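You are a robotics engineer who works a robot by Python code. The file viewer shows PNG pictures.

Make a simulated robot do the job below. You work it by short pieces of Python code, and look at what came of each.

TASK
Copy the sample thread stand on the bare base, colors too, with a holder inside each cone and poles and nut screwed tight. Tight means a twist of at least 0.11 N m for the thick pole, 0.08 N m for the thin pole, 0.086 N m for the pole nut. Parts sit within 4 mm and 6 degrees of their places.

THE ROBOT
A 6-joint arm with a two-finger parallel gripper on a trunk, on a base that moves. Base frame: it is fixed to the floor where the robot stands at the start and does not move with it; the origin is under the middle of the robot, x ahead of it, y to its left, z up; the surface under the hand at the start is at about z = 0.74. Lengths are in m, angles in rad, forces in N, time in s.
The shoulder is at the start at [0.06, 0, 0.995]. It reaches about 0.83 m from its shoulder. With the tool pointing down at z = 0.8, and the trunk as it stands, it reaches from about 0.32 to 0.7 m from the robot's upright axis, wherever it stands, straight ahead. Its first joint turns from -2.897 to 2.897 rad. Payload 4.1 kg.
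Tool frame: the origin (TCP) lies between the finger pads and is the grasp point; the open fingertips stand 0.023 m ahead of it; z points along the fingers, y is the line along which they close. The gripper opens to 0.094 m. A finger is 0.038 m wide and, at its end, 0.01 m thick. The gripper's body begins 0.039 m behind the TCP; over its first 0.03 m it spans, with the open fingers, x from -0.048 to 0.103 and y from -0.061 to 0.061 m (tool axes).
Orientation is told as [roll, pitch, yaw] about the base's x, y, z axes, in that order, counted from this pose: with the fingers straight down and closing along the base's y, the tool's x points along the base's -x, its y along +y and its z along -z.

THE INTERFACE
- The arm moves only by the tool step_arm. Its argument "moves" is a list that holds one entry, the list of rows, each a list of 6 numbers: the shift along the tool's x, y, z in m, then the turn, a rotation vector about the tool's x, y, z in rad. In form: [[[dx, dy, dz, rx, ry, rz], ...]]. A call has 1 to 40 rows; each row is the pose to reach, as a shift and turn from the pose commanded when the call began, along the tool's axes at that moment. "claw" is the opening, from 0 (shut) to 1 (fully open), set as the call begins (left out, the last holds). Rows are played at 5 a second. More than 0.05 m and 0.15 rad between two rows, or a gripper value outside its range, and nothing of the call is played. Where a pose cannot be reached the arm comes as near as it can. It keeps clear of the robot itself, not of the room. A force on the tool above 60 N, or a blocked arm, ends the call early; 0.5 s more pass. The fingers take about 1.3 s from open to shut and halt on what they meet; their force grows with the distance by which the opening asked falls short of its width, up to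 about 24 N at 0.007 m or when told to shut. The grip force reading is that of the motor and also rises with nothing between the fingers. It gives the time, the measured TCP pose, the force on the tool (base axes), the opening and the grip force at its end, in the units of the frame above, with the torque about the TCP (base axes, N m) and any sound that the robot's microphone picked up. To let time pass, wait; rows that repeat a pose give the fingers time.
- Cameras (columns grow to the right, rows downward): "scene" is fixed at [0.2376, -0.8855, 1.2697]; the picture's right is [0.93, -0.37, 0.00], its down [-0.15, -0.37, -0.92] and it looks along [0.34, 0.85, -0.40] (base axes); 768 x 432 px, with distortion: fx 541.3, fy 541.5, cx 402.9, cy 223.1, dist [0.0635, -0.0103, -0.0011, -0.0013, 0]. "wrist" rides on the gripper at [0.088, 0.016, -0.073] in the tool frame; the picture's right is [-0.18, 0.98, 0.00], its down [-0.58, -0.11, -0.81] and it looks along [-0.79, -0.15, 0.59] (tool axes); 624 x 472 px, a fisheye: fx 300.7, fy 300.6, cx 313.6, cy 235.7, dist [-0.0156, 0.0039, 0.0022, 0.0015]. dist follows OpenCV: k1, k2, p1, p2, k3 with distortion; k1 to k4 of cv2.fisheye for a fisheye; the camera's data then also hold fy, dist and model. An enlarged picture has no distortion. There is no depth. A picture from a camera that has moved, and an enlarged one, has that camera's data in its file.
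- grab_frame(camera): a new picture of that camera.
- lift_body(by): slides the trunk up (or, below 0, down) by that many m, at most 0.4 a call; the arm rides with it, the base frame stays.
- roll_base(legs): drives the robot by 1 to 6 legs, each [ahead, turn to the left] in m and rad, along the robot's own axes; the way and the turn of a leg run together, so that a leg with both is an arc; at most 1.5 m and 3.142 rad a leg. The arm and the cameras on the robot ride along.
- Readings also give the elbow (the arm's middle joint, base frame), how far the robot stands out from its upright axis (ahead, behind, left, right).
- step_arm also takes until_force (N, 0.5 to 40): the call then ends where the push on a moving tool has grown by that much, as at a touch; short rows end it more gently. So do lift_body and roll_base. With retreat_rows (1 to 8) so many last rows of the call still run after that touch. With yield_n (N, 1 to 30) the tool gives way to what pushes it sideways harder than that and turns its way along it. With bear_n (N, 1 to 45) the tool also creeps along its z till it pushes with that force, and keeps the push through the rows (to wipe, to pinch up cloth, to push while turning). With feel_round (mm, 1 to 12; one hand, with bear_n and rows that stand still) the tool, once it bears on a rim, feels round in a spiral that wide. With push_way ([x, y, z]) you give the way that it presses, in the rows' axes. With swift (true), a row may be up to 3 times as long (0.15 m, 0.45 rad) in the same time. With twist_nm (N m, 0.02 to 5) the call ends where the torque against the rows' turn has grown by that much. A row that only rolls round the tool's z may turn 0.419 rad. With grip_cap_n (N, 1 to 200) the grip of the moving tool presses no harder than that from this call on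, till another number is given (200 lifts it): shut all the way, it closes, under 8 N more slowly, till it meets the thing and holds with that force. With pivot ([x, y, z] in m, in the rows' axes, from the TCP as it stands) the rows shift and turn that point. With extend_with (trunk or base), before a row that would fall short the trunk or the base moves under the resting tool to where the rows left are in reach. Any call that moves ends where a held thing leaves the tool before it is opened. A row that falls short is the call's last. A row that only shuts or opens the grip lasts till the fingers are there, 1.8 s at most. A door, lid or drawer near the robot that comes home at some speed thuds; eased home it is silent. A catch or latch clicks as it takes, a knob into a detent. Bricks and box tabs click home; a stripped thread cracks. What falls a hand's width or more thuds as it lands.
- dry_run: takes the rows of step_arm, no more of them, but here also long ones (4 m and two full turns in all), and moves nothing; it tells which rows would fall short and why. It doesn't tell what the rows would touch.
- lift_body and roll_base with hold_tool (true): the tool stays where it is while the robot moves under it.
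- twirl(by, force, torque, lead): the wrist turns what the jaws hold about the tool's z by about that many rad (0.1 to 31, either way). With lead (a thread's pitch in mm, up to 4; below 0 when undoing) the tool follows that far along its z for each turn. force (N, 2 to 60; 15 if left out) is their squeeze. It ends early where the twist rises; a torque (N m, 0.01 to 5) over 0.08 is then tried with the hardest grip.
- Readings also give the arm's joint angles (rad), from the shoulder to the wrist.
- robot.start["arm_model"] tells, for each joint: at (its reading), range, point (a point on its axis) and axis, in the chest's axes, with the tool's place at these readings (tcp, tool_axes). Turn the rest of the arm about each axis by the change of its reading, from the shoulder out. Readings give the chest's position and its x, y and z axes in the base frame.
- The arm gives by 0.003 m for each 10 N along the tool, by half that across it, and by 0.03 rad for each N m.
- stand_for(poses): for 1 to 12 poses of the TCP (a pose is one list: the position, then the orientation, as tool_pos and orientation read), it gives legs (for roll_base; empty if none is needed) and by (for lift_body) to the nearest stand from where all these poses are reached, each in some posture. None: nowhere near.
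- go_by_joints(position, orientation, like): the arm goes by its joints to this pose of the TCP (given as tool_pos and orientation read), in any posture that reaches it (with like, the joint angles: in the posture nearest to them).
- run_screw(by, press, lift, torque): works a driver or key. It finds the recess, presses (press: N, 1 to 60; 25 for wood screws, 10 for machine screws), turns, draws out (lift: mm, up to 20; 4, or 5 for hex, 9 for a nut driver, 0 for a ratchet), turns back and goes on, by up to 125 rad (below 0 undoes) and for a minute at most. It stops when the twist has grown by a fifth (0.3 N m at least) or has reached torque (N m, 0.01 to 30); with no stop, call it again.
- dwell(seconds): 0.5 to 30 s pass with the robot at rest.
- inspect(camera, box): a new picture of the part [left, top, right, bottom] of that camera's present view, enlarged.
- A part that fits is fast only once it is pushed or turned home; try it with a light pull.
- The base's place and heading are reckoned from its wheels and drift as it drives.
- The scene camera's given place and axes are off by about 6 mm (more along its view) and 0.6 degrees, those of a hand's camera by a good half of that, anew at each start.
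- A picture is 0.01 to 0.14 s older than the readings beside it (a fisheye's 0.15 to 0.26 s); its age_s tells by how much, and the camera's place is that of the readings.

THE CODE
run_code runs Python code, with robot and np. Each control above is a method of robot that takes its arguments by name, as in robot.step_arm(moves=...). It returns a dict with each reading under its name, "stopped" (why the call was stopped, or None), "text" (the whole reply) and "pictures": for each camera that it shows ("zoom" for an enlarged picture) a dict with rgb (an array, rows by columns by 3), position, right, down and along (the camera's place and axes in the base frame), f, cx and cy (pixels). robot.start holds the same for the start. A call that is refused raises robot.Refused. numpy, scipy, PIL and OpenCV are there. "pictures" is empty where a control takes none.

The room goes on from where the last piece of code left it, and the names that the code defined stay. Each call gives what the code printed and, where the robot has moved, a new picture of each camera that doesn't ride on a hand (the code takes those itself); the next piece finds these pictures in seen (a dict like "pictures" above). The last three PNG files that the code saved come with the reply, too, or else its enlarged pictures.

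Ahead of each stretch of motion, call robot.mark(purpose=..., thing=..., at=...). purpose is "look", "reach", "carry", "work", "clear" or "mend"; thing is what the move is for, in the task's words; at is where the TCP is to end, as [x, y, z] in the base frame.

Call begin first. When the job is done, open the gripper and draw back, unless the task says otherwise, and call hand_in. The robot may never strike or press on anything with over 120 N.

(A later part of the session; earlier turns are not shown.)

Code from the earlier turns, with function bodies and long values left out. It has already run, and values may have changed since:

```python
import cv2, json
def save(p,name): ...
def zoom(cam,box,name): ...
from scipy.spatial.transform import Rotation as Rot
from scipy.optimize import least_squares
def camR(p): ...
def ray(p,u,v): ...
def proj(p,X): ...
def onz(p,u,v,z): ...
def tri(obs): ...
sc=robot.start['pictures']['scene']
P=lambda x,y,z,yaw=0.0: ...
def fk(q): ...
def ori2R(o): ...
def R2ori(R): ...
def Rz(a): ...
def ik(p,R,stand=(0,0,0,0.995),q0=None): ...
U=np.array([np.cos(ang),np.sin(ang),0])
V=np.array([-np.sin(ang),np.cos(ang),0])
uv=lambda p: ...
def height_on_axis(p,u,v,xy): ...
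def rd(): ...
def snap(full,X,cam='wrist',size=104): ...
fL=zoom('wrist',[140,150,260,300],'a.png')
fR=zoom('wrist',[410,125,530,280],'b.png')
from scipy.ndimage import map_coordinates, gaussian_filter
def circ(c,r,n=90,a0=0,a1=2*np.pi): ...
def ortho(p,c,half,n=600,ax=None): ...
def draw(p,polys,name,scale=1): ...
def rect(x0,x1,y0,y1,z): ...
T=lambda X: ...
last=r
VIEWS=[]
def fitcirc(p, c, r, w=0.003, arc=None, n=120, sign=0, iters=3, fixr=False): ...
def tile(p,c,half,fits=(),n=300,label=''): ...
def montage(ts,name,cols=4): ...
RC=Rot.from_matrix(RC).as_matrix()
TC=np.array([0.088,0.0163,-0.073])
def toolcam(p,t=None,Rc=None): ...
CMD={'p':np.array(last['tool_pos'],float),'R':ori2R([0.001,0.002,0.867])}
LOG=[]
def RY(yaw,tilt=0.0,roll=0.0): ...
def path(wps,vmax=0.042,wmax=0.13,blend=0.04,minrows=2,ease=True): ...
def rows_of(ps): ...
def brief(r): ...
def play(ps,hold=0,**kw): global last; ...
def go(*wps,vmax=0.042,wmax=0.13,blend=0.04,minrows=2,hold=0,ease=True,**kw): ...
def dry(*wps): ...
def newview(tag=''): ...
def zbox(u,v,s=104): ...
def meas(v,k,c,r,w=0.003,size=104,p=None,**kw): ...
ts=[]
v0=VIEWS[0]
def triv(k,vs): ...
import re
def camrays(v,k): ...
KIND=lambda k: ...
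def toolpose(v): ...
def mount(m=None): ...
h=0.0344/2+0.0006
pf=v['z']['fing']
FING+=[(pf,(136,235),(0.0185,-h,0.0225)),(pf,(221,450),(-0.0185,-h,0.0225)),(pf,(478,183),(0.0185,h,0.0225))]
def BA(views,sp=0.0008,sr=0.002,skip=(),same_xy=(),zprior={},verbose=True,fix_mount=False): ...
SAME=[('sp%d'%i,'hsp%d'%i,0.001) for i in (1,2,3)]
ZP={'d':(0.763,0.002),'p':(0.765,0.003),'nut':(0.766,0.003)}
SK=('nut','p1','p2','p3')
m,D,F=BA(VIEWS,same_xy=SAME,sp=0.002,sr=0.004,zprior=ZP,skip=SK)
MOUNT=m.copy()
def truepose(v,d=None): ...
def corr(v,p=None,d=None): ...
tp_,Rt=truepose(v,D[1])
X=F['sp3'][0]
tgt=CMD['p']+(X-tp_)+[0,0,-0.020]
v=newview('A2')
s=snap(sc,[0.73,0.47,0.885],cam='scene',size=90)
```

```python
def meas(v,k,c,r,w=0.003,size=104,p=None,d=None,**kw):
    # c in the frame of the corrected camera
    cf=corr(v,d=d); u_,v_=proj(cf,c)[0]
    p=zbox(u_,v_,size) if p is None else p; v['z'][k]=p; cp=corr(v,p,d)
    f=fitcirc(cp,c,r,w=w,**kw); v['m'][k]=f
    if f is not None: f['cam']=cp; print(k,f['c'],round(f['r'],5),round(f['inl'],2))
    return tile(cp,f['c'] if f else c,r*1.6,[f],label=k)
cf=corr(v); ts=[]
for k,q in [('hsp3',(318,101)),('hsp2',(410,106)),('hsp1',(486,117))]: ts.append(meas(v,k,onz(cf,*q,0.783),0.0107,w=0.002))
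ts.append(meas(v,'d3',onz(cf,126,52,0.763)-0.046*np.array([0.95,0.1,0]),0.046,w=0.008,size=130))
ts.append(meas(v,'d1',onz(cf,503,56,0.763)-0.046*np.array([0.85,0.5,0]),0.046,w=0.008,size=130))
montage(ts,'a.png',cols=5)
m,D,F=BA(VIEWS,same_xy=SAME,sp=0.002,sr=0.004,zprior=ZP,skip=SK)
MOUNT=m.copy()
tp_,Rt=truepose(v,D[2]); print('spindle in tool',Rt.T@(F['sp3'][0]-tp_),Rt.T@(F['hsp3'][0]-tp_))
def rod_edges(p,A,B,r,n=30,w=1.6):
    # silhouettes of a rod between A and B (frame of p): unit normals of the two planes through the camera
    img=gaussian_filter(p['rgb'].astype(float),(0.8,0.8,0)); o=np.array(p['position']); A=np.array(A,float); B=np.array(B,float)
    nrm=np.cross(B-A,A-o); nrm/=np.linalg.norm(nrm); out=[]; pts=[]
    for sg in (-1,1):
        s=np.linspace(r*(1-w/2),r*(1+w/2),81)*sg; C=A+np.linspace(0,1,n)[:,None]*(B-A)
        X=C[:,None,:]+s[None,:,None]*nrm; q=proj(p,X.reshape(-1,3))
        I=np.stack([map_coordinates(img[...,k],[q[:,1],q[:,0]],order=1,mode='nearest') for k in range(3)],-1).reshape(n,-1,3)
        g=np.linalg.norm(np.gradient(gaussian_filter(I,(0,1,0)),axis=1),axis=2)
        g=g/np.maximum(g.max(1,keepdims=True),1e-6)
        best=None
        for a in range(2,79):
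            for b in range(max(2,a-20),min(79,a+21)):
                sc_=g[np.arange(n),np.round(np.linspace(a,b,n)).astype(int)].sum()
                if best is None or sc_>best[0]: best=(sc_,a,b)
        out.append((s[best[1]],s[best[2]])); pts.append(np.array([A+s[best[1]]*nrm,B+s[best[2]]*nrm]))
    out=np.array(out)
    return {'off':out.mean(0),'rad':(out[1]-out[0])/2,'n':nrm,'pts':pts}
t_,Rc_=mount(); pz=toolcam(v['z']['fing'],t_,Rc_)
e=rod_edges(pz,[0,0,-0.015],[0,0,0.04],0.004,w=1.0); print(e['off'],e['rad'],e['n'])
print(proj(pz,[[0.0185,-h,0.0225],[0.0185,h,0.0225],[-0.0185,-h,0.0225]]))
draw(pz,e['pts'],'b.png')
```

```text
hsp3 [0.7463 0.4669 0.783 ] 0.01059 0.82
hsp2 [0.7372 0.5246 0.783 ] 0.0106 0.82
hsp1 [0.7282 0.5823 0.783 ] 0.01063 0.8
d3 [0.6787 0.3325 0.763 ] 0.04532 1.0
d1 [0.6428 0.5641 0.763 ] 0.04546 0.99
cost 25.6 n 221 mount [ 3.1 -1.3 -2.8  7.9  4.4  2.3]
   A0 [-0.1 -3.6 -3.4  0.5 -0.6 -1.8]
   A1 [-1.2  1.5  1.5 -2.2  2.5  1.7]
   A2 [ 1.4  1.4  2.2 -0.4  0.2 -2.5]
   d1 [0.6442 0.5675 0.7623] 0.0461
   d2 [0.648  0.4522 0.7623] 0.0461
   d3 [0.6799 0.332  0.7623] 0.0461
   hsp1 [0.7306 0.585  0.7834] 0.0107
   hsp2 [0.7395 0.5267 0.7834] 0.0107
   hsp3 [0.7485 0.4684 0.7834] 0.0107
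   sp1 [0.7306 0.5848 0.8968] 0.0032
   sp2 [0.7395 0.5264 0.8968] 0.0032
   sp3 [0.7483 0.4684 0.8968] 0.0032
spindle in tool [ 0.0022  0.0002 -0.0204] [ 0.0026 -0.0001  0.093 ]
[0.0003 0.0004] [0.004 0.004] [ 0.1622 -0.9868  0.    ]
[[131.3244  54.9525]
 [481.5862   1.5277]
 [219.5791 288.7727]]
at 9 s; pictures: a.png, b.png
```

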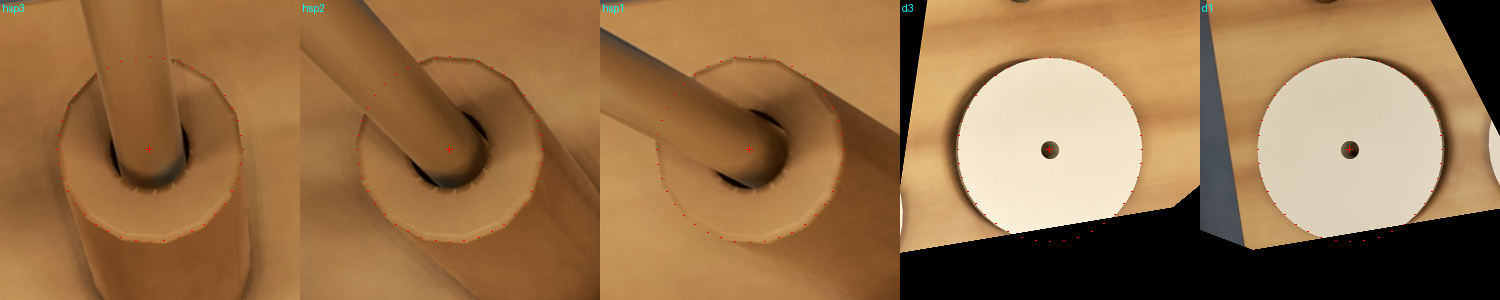

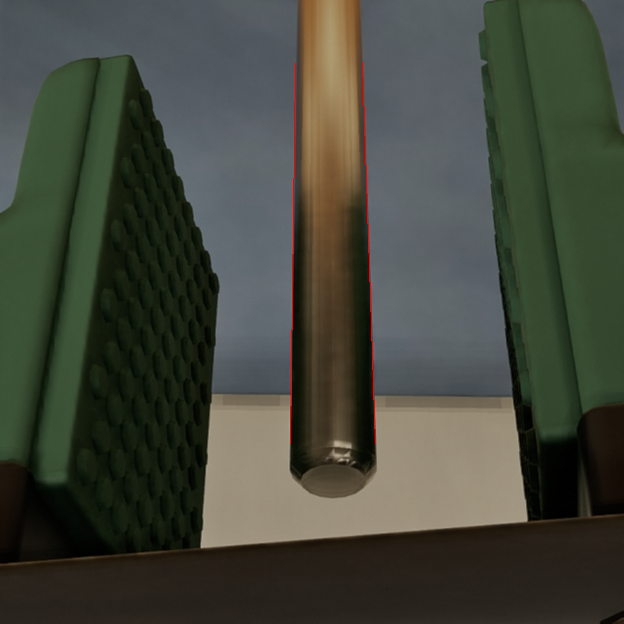

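```python
def grip(c,**kw): return play([(CMD['p'].copy(),CMD['R'].copy())],claw=c,**kw)
r=grip(0.0)
pz=toolcam(zbox(315,220,150),*mount()); e=rod_edges(pz,[0,0,0.03],[0,0,0.05],0.004,w=1.0); print(e['off'],e['rad'])
assert 0.003<r['opening']<0.011
robot.mark(purpose='carry',thing='spindle',at=[0.565,-0.128,0.877])
p0=CMD['p'].copy()
go((p0+[0,0,0.05],None),vmax=0.02)
go((p0+[-0.03,-0.02,0.09],None),([0.63,0.27,0.98],RY(0.0)),([0.56,0.06,0.975],RY(-0.4)),hold=1,blend=0.08)
v=newview('A3'); save(v['full'],'a.png')
```

```text
t 10.0 pos [0.7501, 0.466, 0.8745] ori [0.004, -0.003, 0.354] F [0.2, -0.2, -0.4] T [-0.03, -0.03, 0.02] open 0.0074 grip 24.3 | meas-cmd [-1.  -1.8 -0.3] [ 5. -1.  4.] | stop None
   > mean force: [0.02, 0.23, 0.1]
   > joints allow a turn about the tool's z of: [2.793, -2.967]
[-0.0007 -0.0007] [0.0051 0.0051]
t 11.3 pos [0.7496, 0.4655, 0.923] ori [0.004, -0.003, 0.354] F [-0.2, 0.2, -0.9] T [0.02, 0.02, -0.02] open 0.0074 grip 23.8 | meas-cmd [-1.5 -2.3 -1.8] [ 5. -1.  4.] | stop None
   > joints allow a turn about the tool's z of: [2.793, -2.967]
t 14.7 pos [0.5568, 0.0579, 0.9733] ori [0.003, -0.002, -0.397] F [-0.4, -1.2, -1.0] T [0.04, -0.01, 0.0] open 0.0074 grip 23.9 | meas-cmd [-3.2 -2.1 -1.7] [ 2. -3.  3.] | stop None
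   > joints allow a turn about the tool's z of: [2.967, -2.967]
cam in tool(meas) [ 87.8  16.9 -74.3] cam in cmd [ 90.1  13.3 -72.5] rot [ 1.9 -3.   2.5]
at 15 s; pictures: scene, a.png
```

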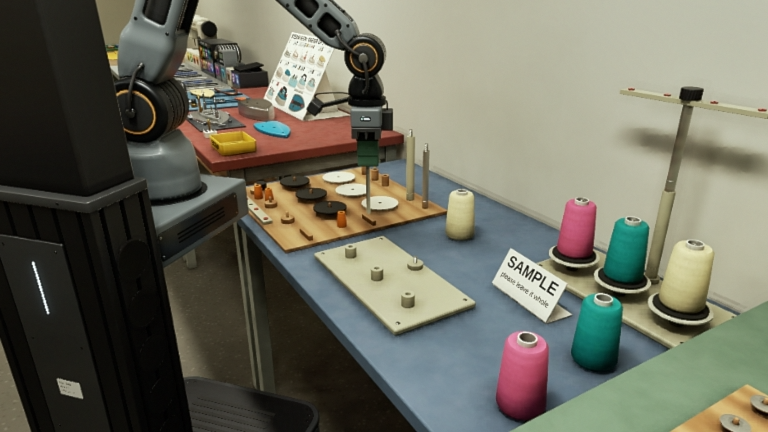

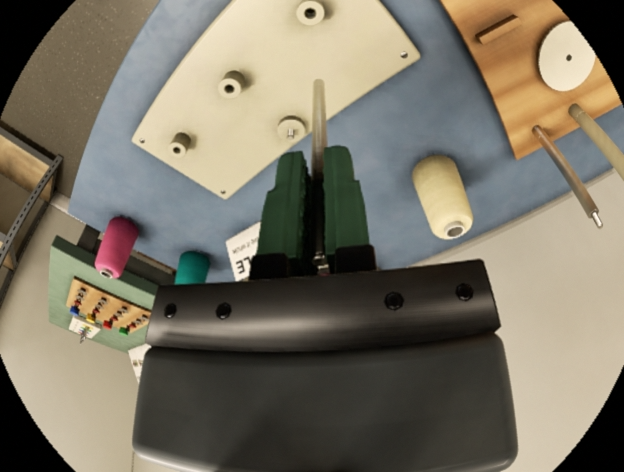

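```python
cf=corr(v); ts=[]
for k,q in [('s1',(310,13)),('s2',(229,89)),('s3',(178,149))]: ts.append(meas(v,k,onz(cf,*q,0.777),0.0125,w=0.002))
ts.append(meas(v,'boss',onz(cf,291,129,0.765),0.0155,w=0.002))
for k,q in [('c2',(404,55)),('c3',(224,192)),('c4',(142,141))]: ts.append(meas(v,k,onz(cf,*q,0.756),0.004,w=0.0015))
ts.append(meas(v,'d3',onz(cf,569,58,0.763),0.046,w=0.005,size=110))
montage(ts,'a.png')
v['z']['rod']=zbox(318,110); save(v['z']['rod'],'b.png')
s=snap(sc,[0.555,0.06,0.90],cam='scene',size=190); save(s,'c.png'); v['sc']=s
```

```text
s1 [0.5203 0.0747 0.777 ] 0.01173 0.91
s2 [ 0.537  -0.0331  0.777 ] 0.01166 0.99
s3 [ 0.5539 -0.1407  0.777 ] 0.01162 0.74
boss [ 0.6221 -0.0195  0.765 ] 0.01555 0.98
c2 [0.6073 0.1286 0.756 ] 0.00374 0.92
c3 [ 0.6529 -0.1646  0.756 ] 0.00395 0.77
c4 [ 0.5162 -0.1868  0.756 ] 0.00381 0.74
d3 [0.6768 0.3226 0.763 ] 0.04611 0.78
at 15 s; pictures: a.png, b.png, c.png
```

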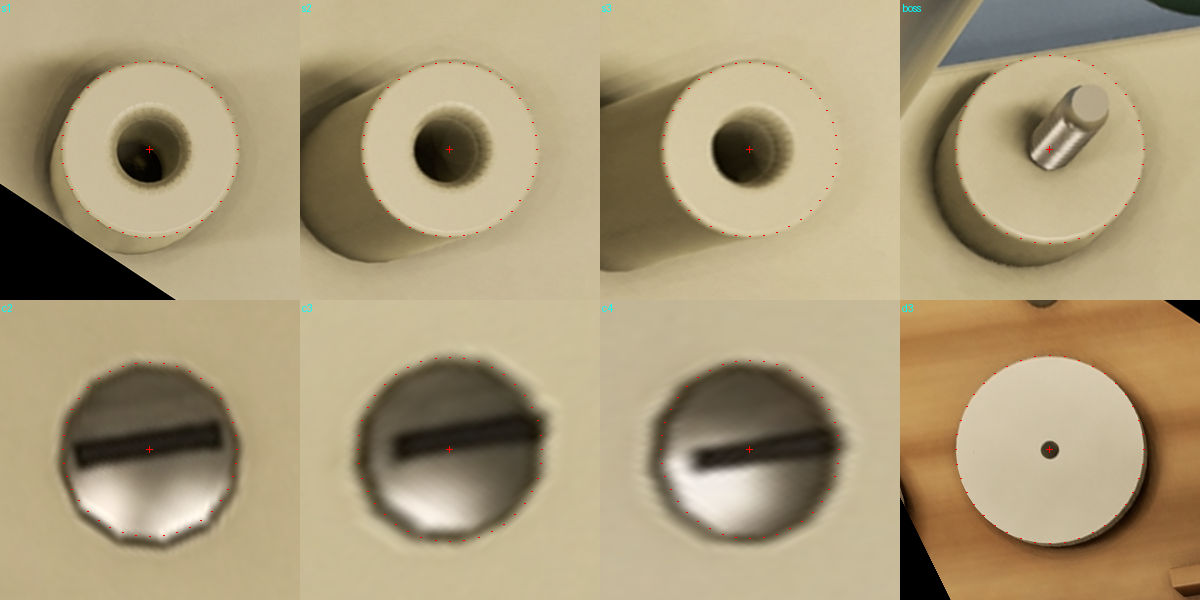

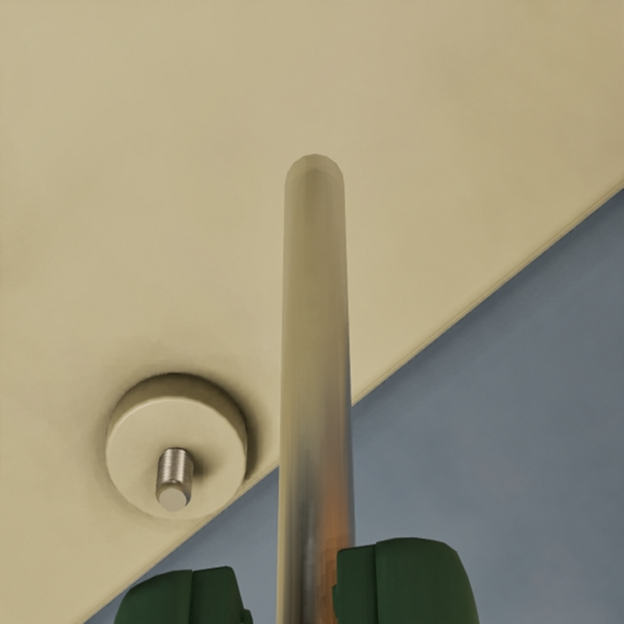

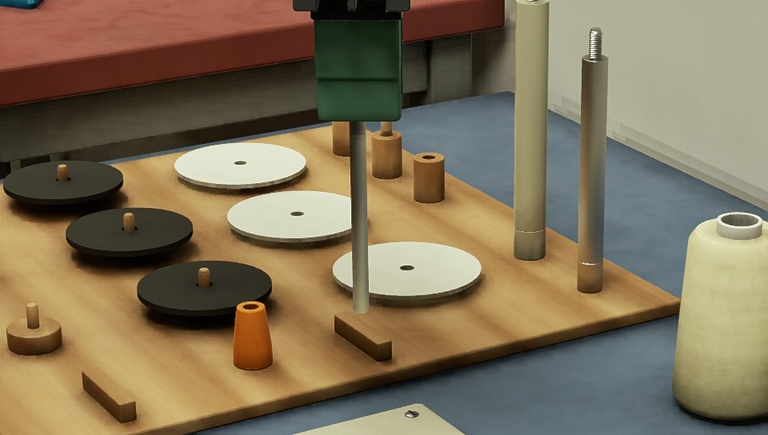

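```python
pz=toolcam(v['z']['rod'],*mount()); e=rod_edges(pz,[0.002,0,0.04],[0.002,0,0.11],0.004,w=0.6); print(e['off'],e['rad'])
o,d=ray(pz,314,153); print('tip',o+d*(0.0055-o[0])/d[0])
ZP={'d':(0.761,0.003),'p':(0.765,0.003),'nut':(0.766,0.003),'s':(0.774,0.003),'c':(0.753,0.003),'boss':(0.762,0.003)}
m,D,F=BA(VIEWS[1:],same_xy=SAME,sp=0.002,sr=0.004,zprior=ZP,skip=SK)
tp_,Rt=truepose(v,D[-1]); off=CMD['p']-tp_; print(off)
Rg=RY(-0.5); tip=np.array([0.0025,0,0.123])
tgt=F['s3'][0]+[0,0,0.012]-Rg@tip+off; print(tgt)
go((tgt+[0,0.02,0.025],Rg),(tgt,Rg),hold=1,blend=0.04)
v=newview('A4'); save(v['full'],'a.png')
v['z']['rod']=zbox(318,80); save(v['z']['rod'],'b.png')
s=snap(sc,[0.553,-0.128,0.785],cam='scene',size=70); save(s,'c.png'); v['sc']=s
```

```text
[-0. -0.] [0.0039 0.004 ]
tip [0.0055 0.0006 0.1241]
cost 13.1 n 216 mount [ 3.3 -1.5 -2.8  8.8  3.2 -0.2]
   A1 [-2.2 -0.3  1.  -2.8  0.6  1.6]
   A2 [ 1.3 -0.6  0.6 -0.   0.4 -1.9]
   A3 [ 0.7  0.9 -0.1 -0.2  0.3 -0.3]
   boss [ 0.6246 -0.0201  0.762 ] 0.0157
   c2 [0.6091 0.1296 0.7531] 0.0039
   c3 [ 0.6561 -0.1668  0.7531] 0.0039
   c4 [ 0.5179 -0.1894  0.7531] 0.0039
   d1 [0.6437 0.5673 0.7571] 0.047
   d3 [0.6808 0.3276 0.7571] 0.047
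   hsp1 [0.7313 0.5851 0.7792] 0.0109
   hsp2 [0.7406 0.5258 0.7792] 0.0109
   hsp3 [0.7499 0.4667 0.7792] 0.0109
   s1 [0.5214 0.075  0.7741] 0.0118
   s2 [ 0.5386 -0.034   0.7741] 0.0118
   s3 [ 0.5559 -0.1429  0.7741] 0.0118
   sp1 [0.7312 0.5854 0.894 ] 0.0032
   sp2 [0.7405 0.526  0.894 ] 0.0032
   sp3 [0.7496 0.4669 0.894 ] 0.0032
[0.0021 0.0007 0.0005]
[ 0.5602 -0.1434  0.9095]
t 16.6 pos [0.5584, -0.146, 0.9089] ori [0.003, -0.002, -0.502] F [0.7, 0.3, -0.5] T [0.02, 0.01, -0.01] open 0.0074 grip 23.9 | meas-cmd [-1.8 -2.6 -0.6] [ 2. -3. -2.] | stop None
   > joints allow a turn about the tool's z of: [3.316, -2.618]
cam in tool(meas) [ 90.7  16.6 -71.8] cam in cmd [ 91.1  13.4 -71.1] rot [-0.5 -3.1 -2.3]
at 17 s; pictures: scene, a.png, b.png, c.png
```

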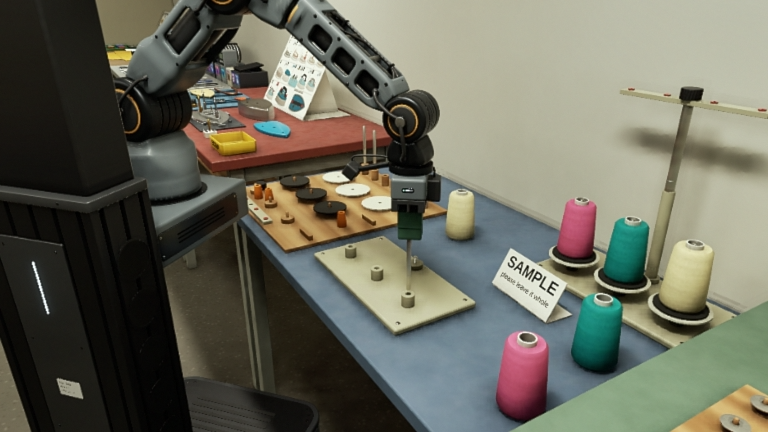

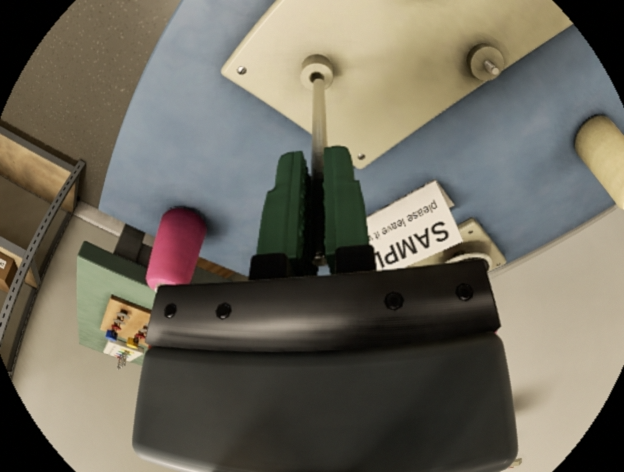

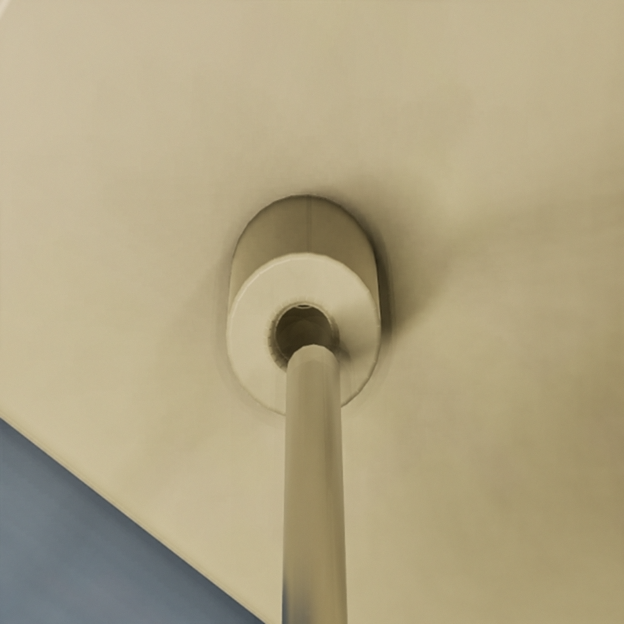

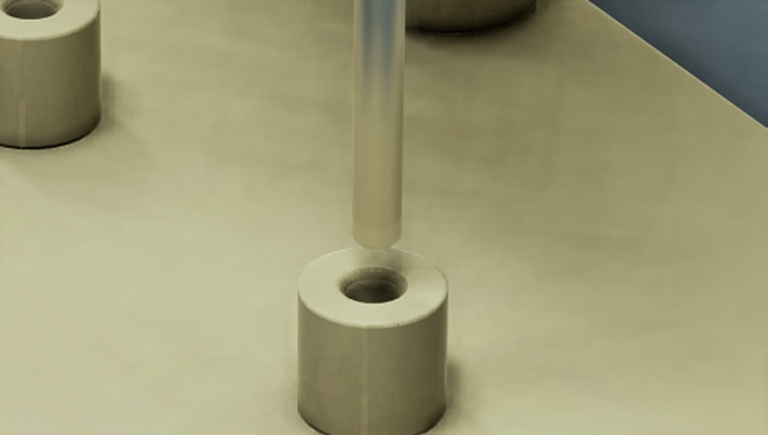

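```python
cf=corr(v); ts=[]
ts.append(meas(v,'s3',onz(cf,317,73,0.774),0.0118,w=0.002))
ts.append(meas(v,'boss',onz(cf,486,63,0.762),0.0157,w=0.002))
for k,q in [('c3',(361,157)),('c4',(242,70))]: ts.append(meas(v,k,onz(cf,*q,0.753),0.004,w=0.0015))
montage(ts,'a.png')
m,D,F=BA(VIEWS[1:],same_xy=SAME,sp=0.0015,sr=0.003,zprior=ZP,skip=SK)
MOUNT=m.copy()
def scene_off(s,hole_c,r_hole,rod_r,z0,z1,w=1.0,name=None):
    # sideways offset (along the scene's level cross direction) of a hanging rod from a round top
    f=fitcirc(s,hole_c,r_hole,w=0.003); c=f['c']
    e=rod_edges(s,c+[0,0,z0],c+[0,0,z1],rod_r,w=w)
    off=e['off'][0]-(e['off'][1]-e['off'][0])*z0/(z1-z0)
    if name: draw(s,e['pts']+[circ(c,f['r'],60)],name)
    print('scene: circle',c,round(f['r'],4),f['inl'],'off',e['off'],'rad',e['rad'],'n',e['n'])
    return e['n'],off,f
n1,o1,f=scene_off(s,onz(s,373,286,0.774),0.0118,0.004,0.016,0.05,name='b.png')
tp_,Rt=truepose(v,D[-1]); St=Rt.T@(F['s3'][0]-tp_); print('socket in tool',St)
pz=toolcam(v['z']['rod'],*mount()); e=rod_edges(pz,[0.002,0,0.05],[0.002,0,0.115],0.004,w=0.6); print(e['off'],e['rad'],e['n'])
o2=(np.array([0.002,0,0])-St)@e['n']+e['off'][1]; n2=Rt@e['n']
print(n1,o1,n2,o2)
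err=np.linalg.solve(np.array([n1[:2],n2[:2]]),[o1,o2]); print('rod - hole',err,'in tool',Rt.T@np.r_[err,0],'=> rod in tool',St+Rt.T@np.r_[err,0])
```

```text
s3 [ 0.5495 -0.1411  0.774 ] 0.01298 0.48
boss [ 0.6227 -0.0228  0.762 ] 0.01571 0.82
c3 [ 0.6532 -0.1692  0.753 ] 0.00397 0.83
c4 [ 0.5157 -0.191   0.753 ] 0.0038 0.84
cost 213.5 n 254 mount [ 2.9 -0.9 -2.9 10.4  6.5  3.9]
   A1 [-1.9 -0.1  1.3 -0.7  0.1  1.7]
   A2 [ 1.5 -0.6  0.3  2.2 -0.8 -1.7]
   A3 [-2.5 -1.2 -0.4  3.6 -1.7 -2.8]
   A4 [ 3.3  2.3 -1.2 -4.3 21.5  0.8]
   boss [ 0.6209 -0.022   0.7609] 0.0156
   c2 [0.6056 0.1278 0.7541] 0.0039
   c3 [ 0.6496 -0.1663  0.7541] 0.0039
   c4 [ 0.5136 -0.1885  0.7541] 0.0039
   d1 [0.6441 0.5686 0.7554] 0.0473
   d3 [0.6805 0.327  0.7554] 0.0473
   hsp1 [0.7324 0.5861 0.7777] 0.0109
   hsp2 [0.7416 0.5264 0.7777] 0.0109
   hsp3 [0.7507 0.4668 0.7777] 0.0109
   s1 [0.5171 0.0746 0.7803] 0.0116
   s2 [ 0.5331 -0.0317  0.7803] 0.0116
   s3 [ 0.5488 -0.1376  0.7803] 0.0116
   sp1 [0.7324 0.5863 0.8935] 0.0032
   sp2 [0.7415 0.5265 0.8935] 0.0032
   sp3 [0.7504 0.4671 0.8935] 0.0032
scene: circle [ 0.55   -0.1279  0.774 ] 0.0122 0.6 off [-0.0008 -0.0009] rad [0.0038 0.004 ] n [-0.9245  0.3812  0.    ]
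socket in tool [0.0098 0.0006 0.1265]
[0.     0.0002] [0.0039 0.004 ] [ 0.1704 -0.9854  0.    ]
[-0.9245  0.3812  0.    ] -0.0007779411764705885 [-0.623  -0.7821  0.0152] -0.0005316436837343964
rod - hole [0.0008 0.    ] in tool [-0.0007  0.0004 -0.    ] => rod in tool [0.0091 0.001  0.1265]
at 17 s; pictures: a.png, b.png
```

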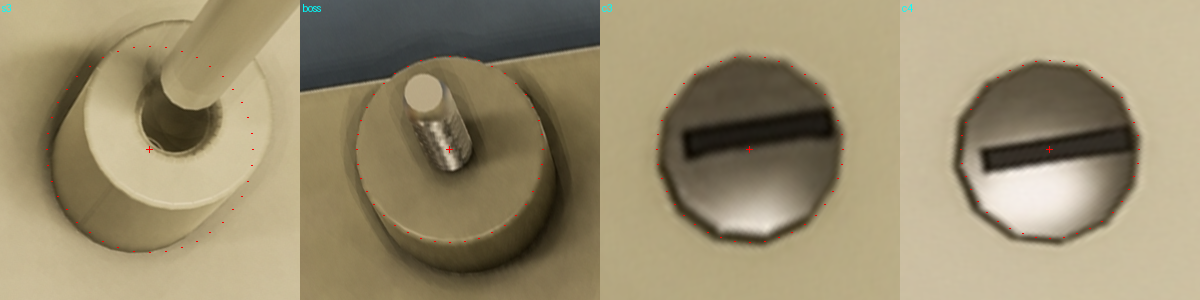

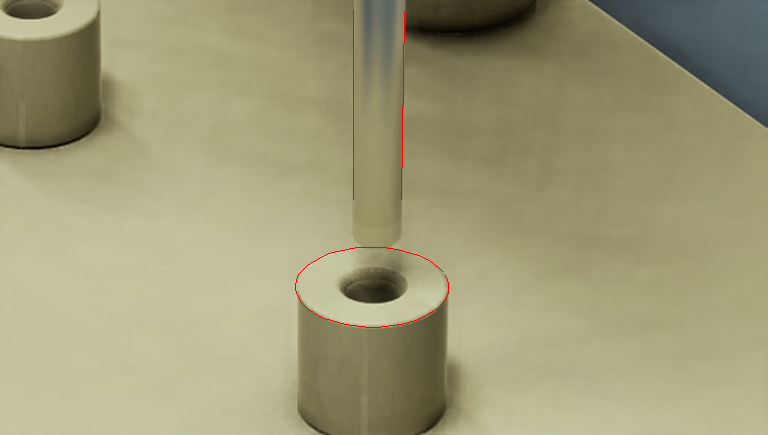

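```python
MOUNT=np.array([3.3,-1.5,-2.8,8.8,3.2,-0.2])/1000
def coarse(p,c,r,search=0.005,rtol=0.04):
    half=r*(1+rtol)+search+0.001; n=int(np.clip(2*half/0.00015,200,700)); px=2*half/(n-1)
    im=gaussian_filter(ortho(p,c,half,n).astype(float),(1.2,1.2,0)); gx=np.gradient(im,axis=1); gy=np.gradient(im,axis=0)
    mag=np.sqrt((gx**2+gy**2).sum(2)); k=np.argmax(gx**2+gy**2,2)[...,None]
    ax=np.take_along_axis(gx,k,2)[...,0]; ay=np.take_along_axis(gy,k,2)[...,0]; th=np.arctan2(ay,ax)
    wgt=np.minimum(mag/max(np.percentile(mag,90),1e-3),1.0); A=(wgt*np.cos(2*th)).astype(np.float32); B=(wgt*np.sin(2*th)).astype(np.float32)
    best=None
    for rr in np.linspace(r*(1-rtol),r*(1+rtol),9):
        R_=rr/px; m_=int(np.ceil(R_))+2; yy,xx=np.mgrid[-m_:m_+1,-m_:m_+1]; ring=np.exp(-0.5*((np.hypot(xx,yy)-R_)/1.0)**2); ring/=ring.sum(); t=np.arctan2(yy,xx)
        S=cv2.filter2D(A,-1,(ring*np.cos(2*t)).astype(np.float32))+cv2.filter2D(B,-1,(ring*np.sin(2*t)).astype(np.float32))
        c0=(n-1)/2; yy,xx=np.mgrid[0:n,0:n]; S[np.hypot(xx-c0,yy-c0)*px>search]=-1
        j=np.unravel_index(S.argmax(),S.shape)
        if best is None or S[j]>best[0]: best=(S[j],np.array(c)+[-(j[0]-c0)*px,-(j[1]-c0)*px,0],rr)
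    return best
def fit2(p,c,r,search=0.005,rtol=0.04,**kw):
    sc_,c,r=coarse(p,np.array(c,float),r,search,rtol); f=fitcirc(p,c,r,w=0.0007,iters=2,**kw)
    if f is not None: f['score']=sc_
    return f
def meas(v,k,c,r,search=0.005,rtol=0.04,size=104,p=None,d=None,**kw):
    cf=corr(v,d=d); u_,v_=proj(cf,c)[0]
    p=zbox(u_,v_,size) if p is None else p; v['z'][k]=p; cp=corr(v,p,d)
    f=fit2(cp,c,r,search,rtol,**kw); v['m'][k]=f
    if f is not None: f['cam']=cp; print(k,f['c'],round(f['r'],5),'inl',round(f['inl'],2),'score',round(float(f['score']),2))
    return tile(cp,f['c'] if f else c,r*1.6,[f],label=k)
cf=corr(v)
ts=[meas(v,'s3',onz(cf,317,73,0.774),0.0118,search=0.007)]
montage(ts,'a.png',cols=1)
m,D,F=BA(VIEWS[1:],same_xy=SAME,sp=0.0015,sr=0.003,zprior=ZP,skip=SK)
MOUNT=m.copy()
tp_,Rt=truepose(v,D[-1]); St=Rt.T@(F['s3'][0]-tp_); print('socket in tool',St)
pz=toolcam(v['z']['rod'],*mount()); e=rod_edges(pz,[0.002,0,0.05],[0.002,0,0.115],0.004,w=0.6); print(e['off'],e['rad'],e['n'])
o2=(np.array([0.002,0,0])-St)@e['n']+e['off'][1]; n2=Rt@e['n']; o1=-0.0006
err=np.linalg.solve(np.array([n1[:2],n2[:2]]),[o1,o2]); print('rod - hole',err,'in tool',Rt.T@np.r_[err,0],'=> rod in tool',St+Rt.T@np.r_[err,0])
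```

```text
s3 [ 0.554  -0.1449  0.774 ] 0.01194 inl 0.81 score 0.78
cost 20.5 n 254 mount [ 3.4 -1.4 -2.9  8.5  3.1  0.2]
   A1 [-2.  -0.2  0.9 -2.9  0.7  1.7]
   A2 [ 1.5 -0.5  0.3 -0.2  0.1 -1.8]
   A3 [-0.2 -0.1 -0.2 -0.1  0.3 -1.3]
   A4 [ 0.5  0.7  0.3  0.8 -1.4  0.9]
   boss [ 0.624  -0.0215  0.7612] 0.0158
   c2 [0.6087 0.1287 0.7523] 0.0039
   c3 [ 0.6552 -0.1686  0.7523] 0.0039
   c4 [ 0.5167 -0.1909  0.7523] 0.0039
   d1 [0.6438 0.5679 0.7563] 0.0471
   d3 [0.681  0.3273 0.7563] 0.0471
   hsp1 [0.7317 0.5856 0.7786] 0.0109
   hsp2 [0.741  0.5262 0.7786] 0.0109
   hsp3 [0.7504 0.4668 0.7786] 0.0109
   s1 [0.5206 0.0741 0.7738] 0.0119
   s2 [ 0.5377 -0.0351  0.7738] 0.0119
   s3 [ 0.5548 -0.1441  0.7738] 0.0119
   sp1 [0.7316 0.5859 0.8937] 0.0032
   sp2 [0.7409 0.5263 0.8937] 0.0032
   sp3 [0.75   0.467  0.8937] 0.0032
socket in tool [ 0.002  -0.0015  0.1344]
[0. 0.] [0.0039 0.004 ] [ 0.164  -0.9865  0.    ]
rod - hole [0.001 0.001] in tool [-0.0005  0.0013  0.    ] => rod in tool [ 0.0016 -0.0001  0.1344]
at 17 s; pictures: a.png
```

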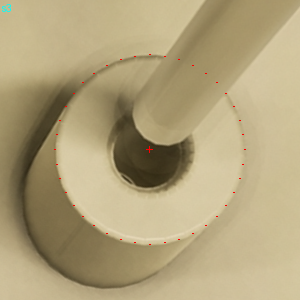

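```python
robot.mark(purpose='work',thing='spindle',at=[0.559,-0.144,0.877])
p0=CMD['p']-np.r_[err,0]
go((p0+[0,0,-0.005],None),(p0+[0,0,-0.036],None),vmax=0.004,blend=0.002,ease=False,until_force=8)
print('went down',p0[2]-last['tool_pos'][2])
s=snap(sc,[0.553,-0.128,0.785],cam='scene',size=70); save(s,'c.png')
```

```text
t 19.3 pos [0.5564, -0.1453, 0.8781] ori [0.005, -0.002, -0.502] F [0.1, 0.2, 0.6] T [0.1, -0.01, 0.02] open 0.0074 grip 24.0 | meas-cmd [0. 0. 0.] [ 3. -4. -2.] | stop stopped in row 10: the force on the tool changed by as much as was asked; the commanded pose now lies on the row's line, as far along as the tool got
   > joints allow a turn about the tool's z of: [3.316, -2.618]
   > stopped in row 10: the force on the tool changed by as much as was asked; the commanded pose now lies on the row's line, as far along as the tool got
went down 0.031437937171157615
at 19 s; pictures: scene, c.png
```

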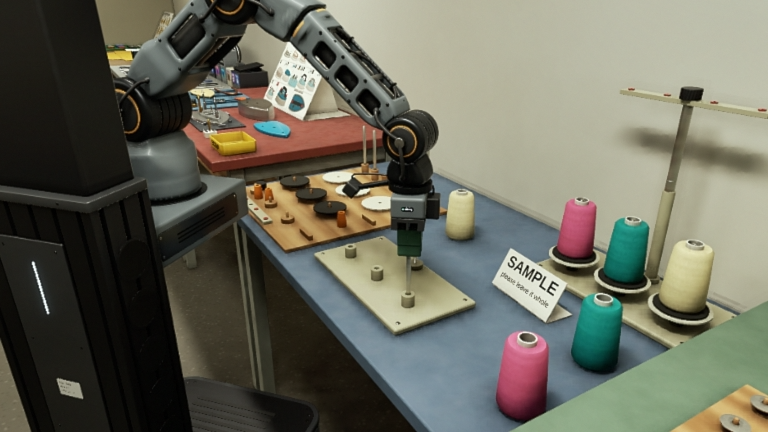

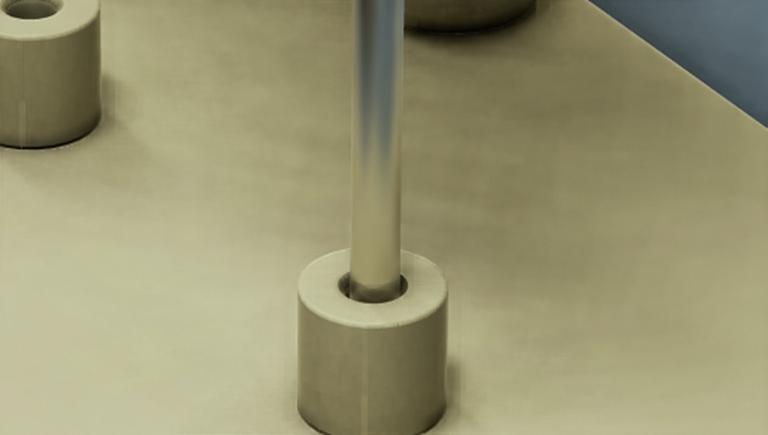

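```python
OFFS=np.array([-0.0018,-0.0024,-0.0008])
def play(ps,hold=0,**kw):
    global last,OFFS
    ps=list(ps)+[ps[-1]]*hold
    r=robot.step_arm(moves=[rows_of(ps)],**kw); last=r; m_=np.array(r['tool_pos'],float)
    if r['stopped'] is None and 'bear_n' not in kw and 'yield_n' not in kw:
        CMD['p'],CMD['R']=np.array(ps[-1][0]),ps[-1][1]
        if np.linalg.norm(r['ft_force'])<2.5 and hold: OFFS=0.5*OFFS+0.5*(m_-CMD['p'])
    elif 'bear_n' in kw or 'yield_n' in kw:
        CMD['p']=m_-OFFS; CMD['R']=ps[-1][1]
    else:
        A=[(CMD['p'],CMD['R'])]+ps; best=None; Rm=ori2R(r['orientation'])
        for (a,Ra),(b,Rb) in zip(A[:-1],A[1:]):
            w_=Rot.from_matrix(Ra.T@Rb).as_rotvec()
            for t in np.linspace(0,1,41):
                q=a+t*(b-a); Rq=Ra@Rot.from_rotvec(t*w_).as_matrix(); d=np.linalg.norm(q+OFFS-m_)+0.1*Rot.from_matrix(Rq.T@Rm).magnitude()
                if best is None or d<best[0]: best=(d,q,Rq)
        CMD['p'],CMD['R']=best[1],best[2]
    LOG.append((CMD['p'].copy(),CMD['R'].copy(),r)); brief(r); return r
CMD['p']=np.r_[p0[:2],0.8781+0.0008]
tipz=lambda: zbox(318,250)
a0=tipz()
go((CMD['p']+[0,0,-0.007],None),vmax=0.0015,ease=False,hold=2)
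a1=tipz()
montage([a0['rgb'],a1['rgb']],'a.png',cols=2)
```

```text
t 20.8 pos [0.5567, -0.1453, 0.878] ori [0.003, -0.002, -0.502] F [-0.1, 2.2, 15.0] T [0.19, 0.16, -0.04] open 0.0074 grip 24.1 | meas-cmd [-2.5 -1.   6.1] [ 2. -3. -2.] | stop None
   > mean force: [-1.34, 1.99, 15.88]
   > joints allow a turn about the tool's z of: [3.316, -2.618]
at 21 s; pictures: scene, a.png
```

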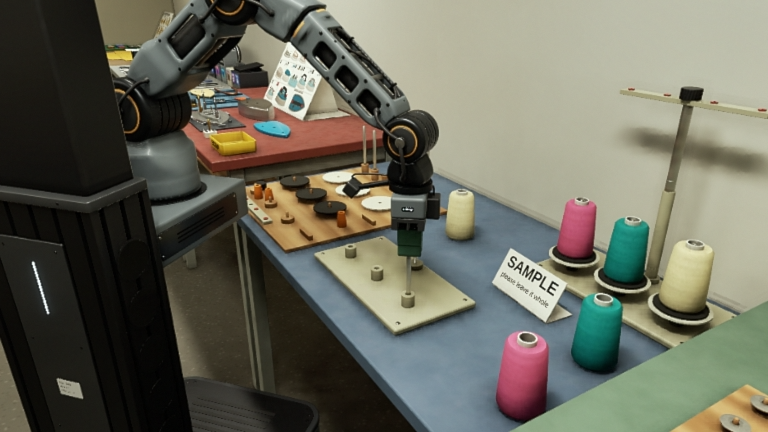

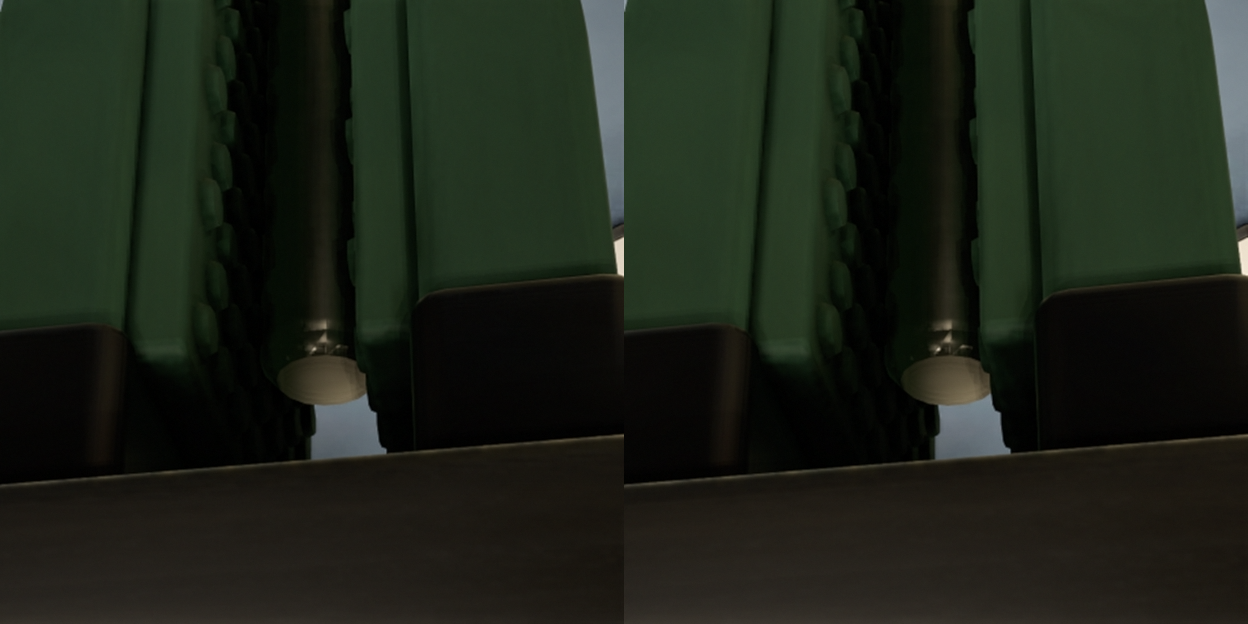

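```python
go((CMD['p']+[0,0,-0.005],None),vmax=0.0025,ease=False,hold=2)
go((CMD['p']+[0,0,0.0135],None),vmax=0.004,ease=False,hold=2)
```

```text
t 21.9 pos [0.5587, -0.1461, 0.8772] ori [0.004, -0.009, -0.503] F [0.4, 1.9, 21.7] T [0.22, -0.01, 0.01] open 0.0074 grip 23.7 | meas-cmd [-0.5 -1.8 10.3] [ -1. -10.  -3.] | stop None
   > mean force: [0.84, 1.93, 21.85]
   > joints allow a turn about the tool's z of: [3.316, -2.618]
t 23.2 pos [0.5588, -0.1463, 0.8794] ori [0.004, -0.009, -0.503] F [2.1, 0.3, -0.8] T [-0.04, -0.26, 0.01] open 0.0074 grip 23.4 | meas-cmd [-0.4 -2.  -1. ] [ -1. -10.  -3.] | stop None
   > mean force: [1.87, 0.04, -1.26]
   > joints allow a turn about the tool's z of: [3.316, -2.618]
at 23 s; pictures: scene
```

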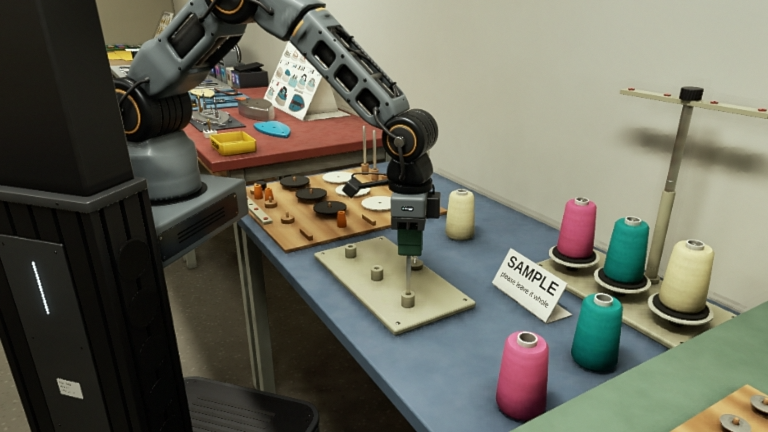

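```python
a2=tipz()
go((CMD['p']+[-0.0008,0.0003,0.0025],None),vmax=0.002,ease=False,hold=2)
a3=tipz()
s=snap(sc,[0.553,-0.128,0.785],cam='scene',size=70); save(s,'c.png')
montage([a1['rgb'],a2['rgb'],a3['rgb']],'a.png',cols=3)
```

```text
t 24.1 pos [0.5583, -0.1463, 0.8829] ori [0.004, -0.009, -0.503] F [2.5, -1.0, -0.9] T [-0.05, -0.28, 0.0] open 0.0074 grip 24.3 | meas-cmd [-0.1 -2.3  0. ] [ -1. -10.  -3.] | stop None
   > mean force: [1.78, -0.14, -1.44]
   > joints allow a turn about the tool's z of: [3.316, -2.618]
at 24 s; pictures: scene, c.png, a.png
```

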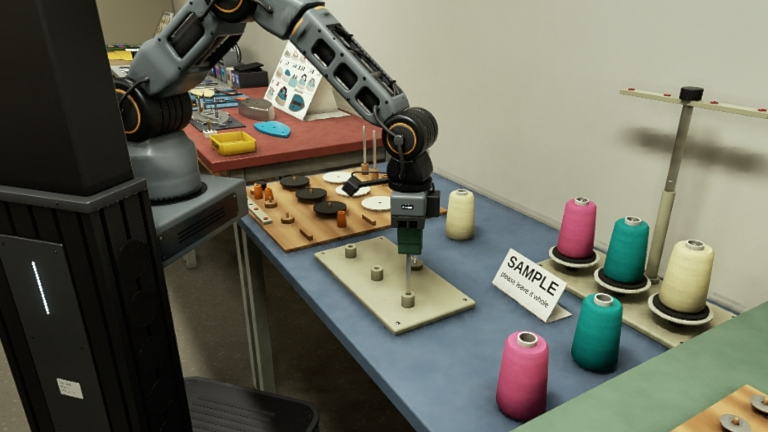

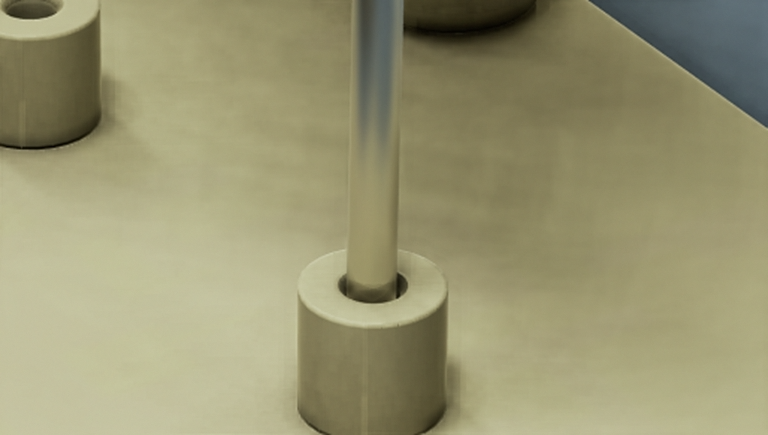

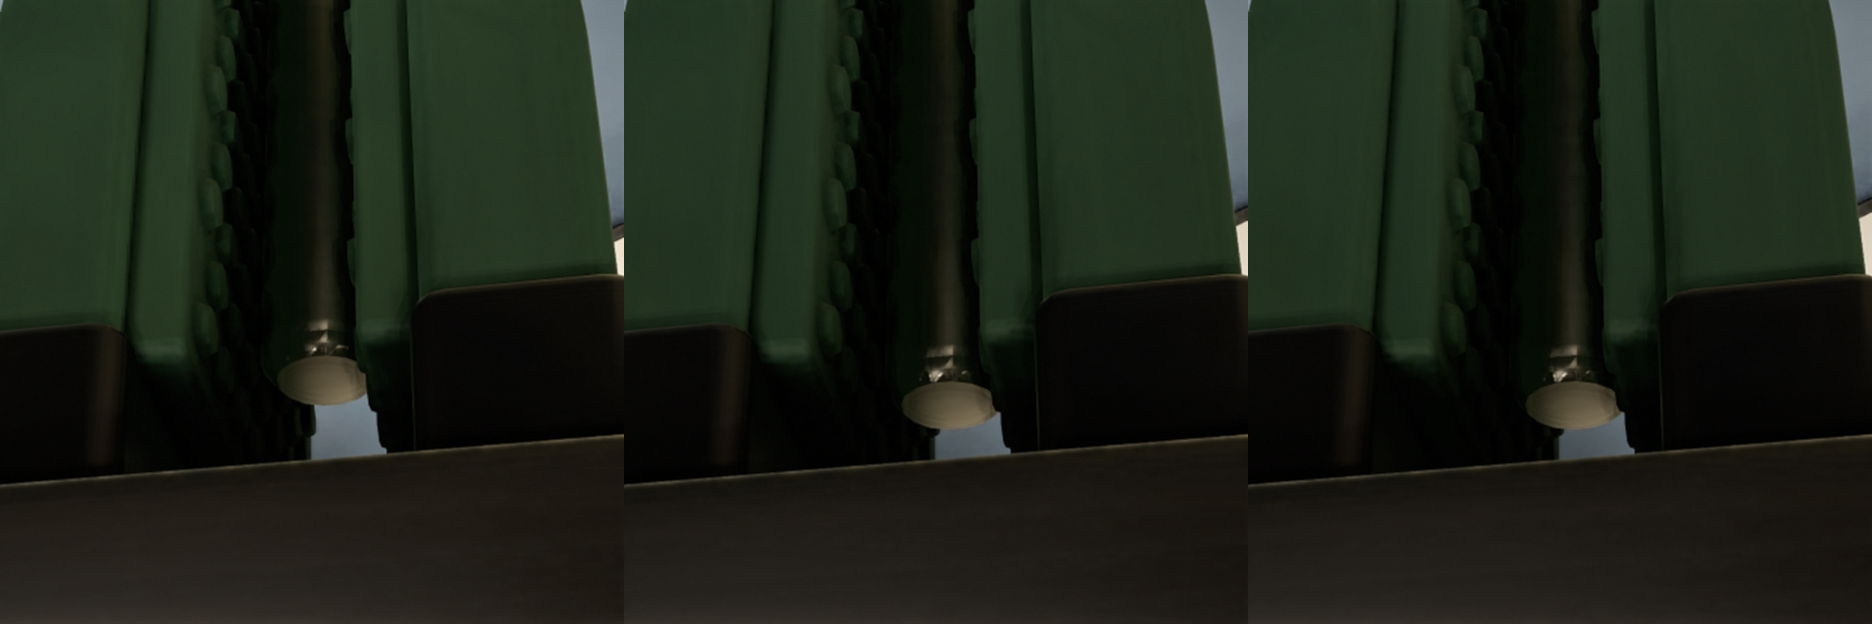

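```python
go((CMD['p']+[-0.0006,0.0003,-0.009],None),vmax=0.003,ease=False,until_force=6)
robot.mark(purpose='clear',thing='spindle',at=[0.56,-0.14,0.95])
grip(0.36)
go((CMD['p']+[0,0,0.065],None),hold=1)
v=newview('A5')
s1_=snap(sc,[0.55,-0.128,0.895],cam='scene',size=50); save(s1_,'a.png')
s2_=snap(sc,0.868*U-0.5*V+[0,0,0.895],cam='scene',size=50); save(s2_,'b.png')
s3_=snap(sc,[0.55,-0.128,0.83],cam='scene',size=200); save(s3_,'c.png')
```

```text
t 25.6 pos [0.5569, -0.1455, 0.8765] ori [0.004, -0.01, -0.503] F [1.9, -0.5, 0.1] T [0.01, -0.17, -0.01] open 0.0074 grip 24.2 | meas-cmd [-1.1 -1.7 -0.9] [ -1. -11.  -3.] | stop stopped in row 4: the force on the tool changed by as much as was asked; the commanded pose now lies on the row's line, as far along as the tool got
   > joints allow a turn about the tool's z of: [3.316, -2.618]
   > stopped in row 4: the force on the tool changed by as much as was asked; the commanded pose now lies on the row's line, as far along as the tool got
t 26.6 pos [0.5553, -0.1457, 0.8754] ori [0.004, -0.003, -0.504] F [0.8, -0.2, -0.5] T [0.03, -0.01, 0.0] open 0.0341 grip 0.0 | meas-cmd [-2.7 -1.9 -2. ] [ 2. -5. -4.] | stop None
   > mean force: [0.41, -0.28, 0.22]
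   > joints allow a turn about the tool's z of: [3.316, -2.618]
t 27.8 pos [0.5564, -0.1469, 0.9414] ori [0.004, -0.003, -0.504] F [-0.5, 0.2, -0.1] T [-0.01, 0.0, -0.01] open 0.0341 grip 0.0 | meas-cmd [-1.6 -3.1 -1. ] [ 2. -5. -4.] | stop None
   > joints allow a turn about the tool's z of: [3.316, -2.618]
cam in tool(meas) [ 90.3  17.3 -73. ] cam in cmd [ 90.4  13.9 -71.8] rot [ 1.8 -6.7 -2.4]
at 28 s; pictures: scene, a.png, b.png, c.png
```

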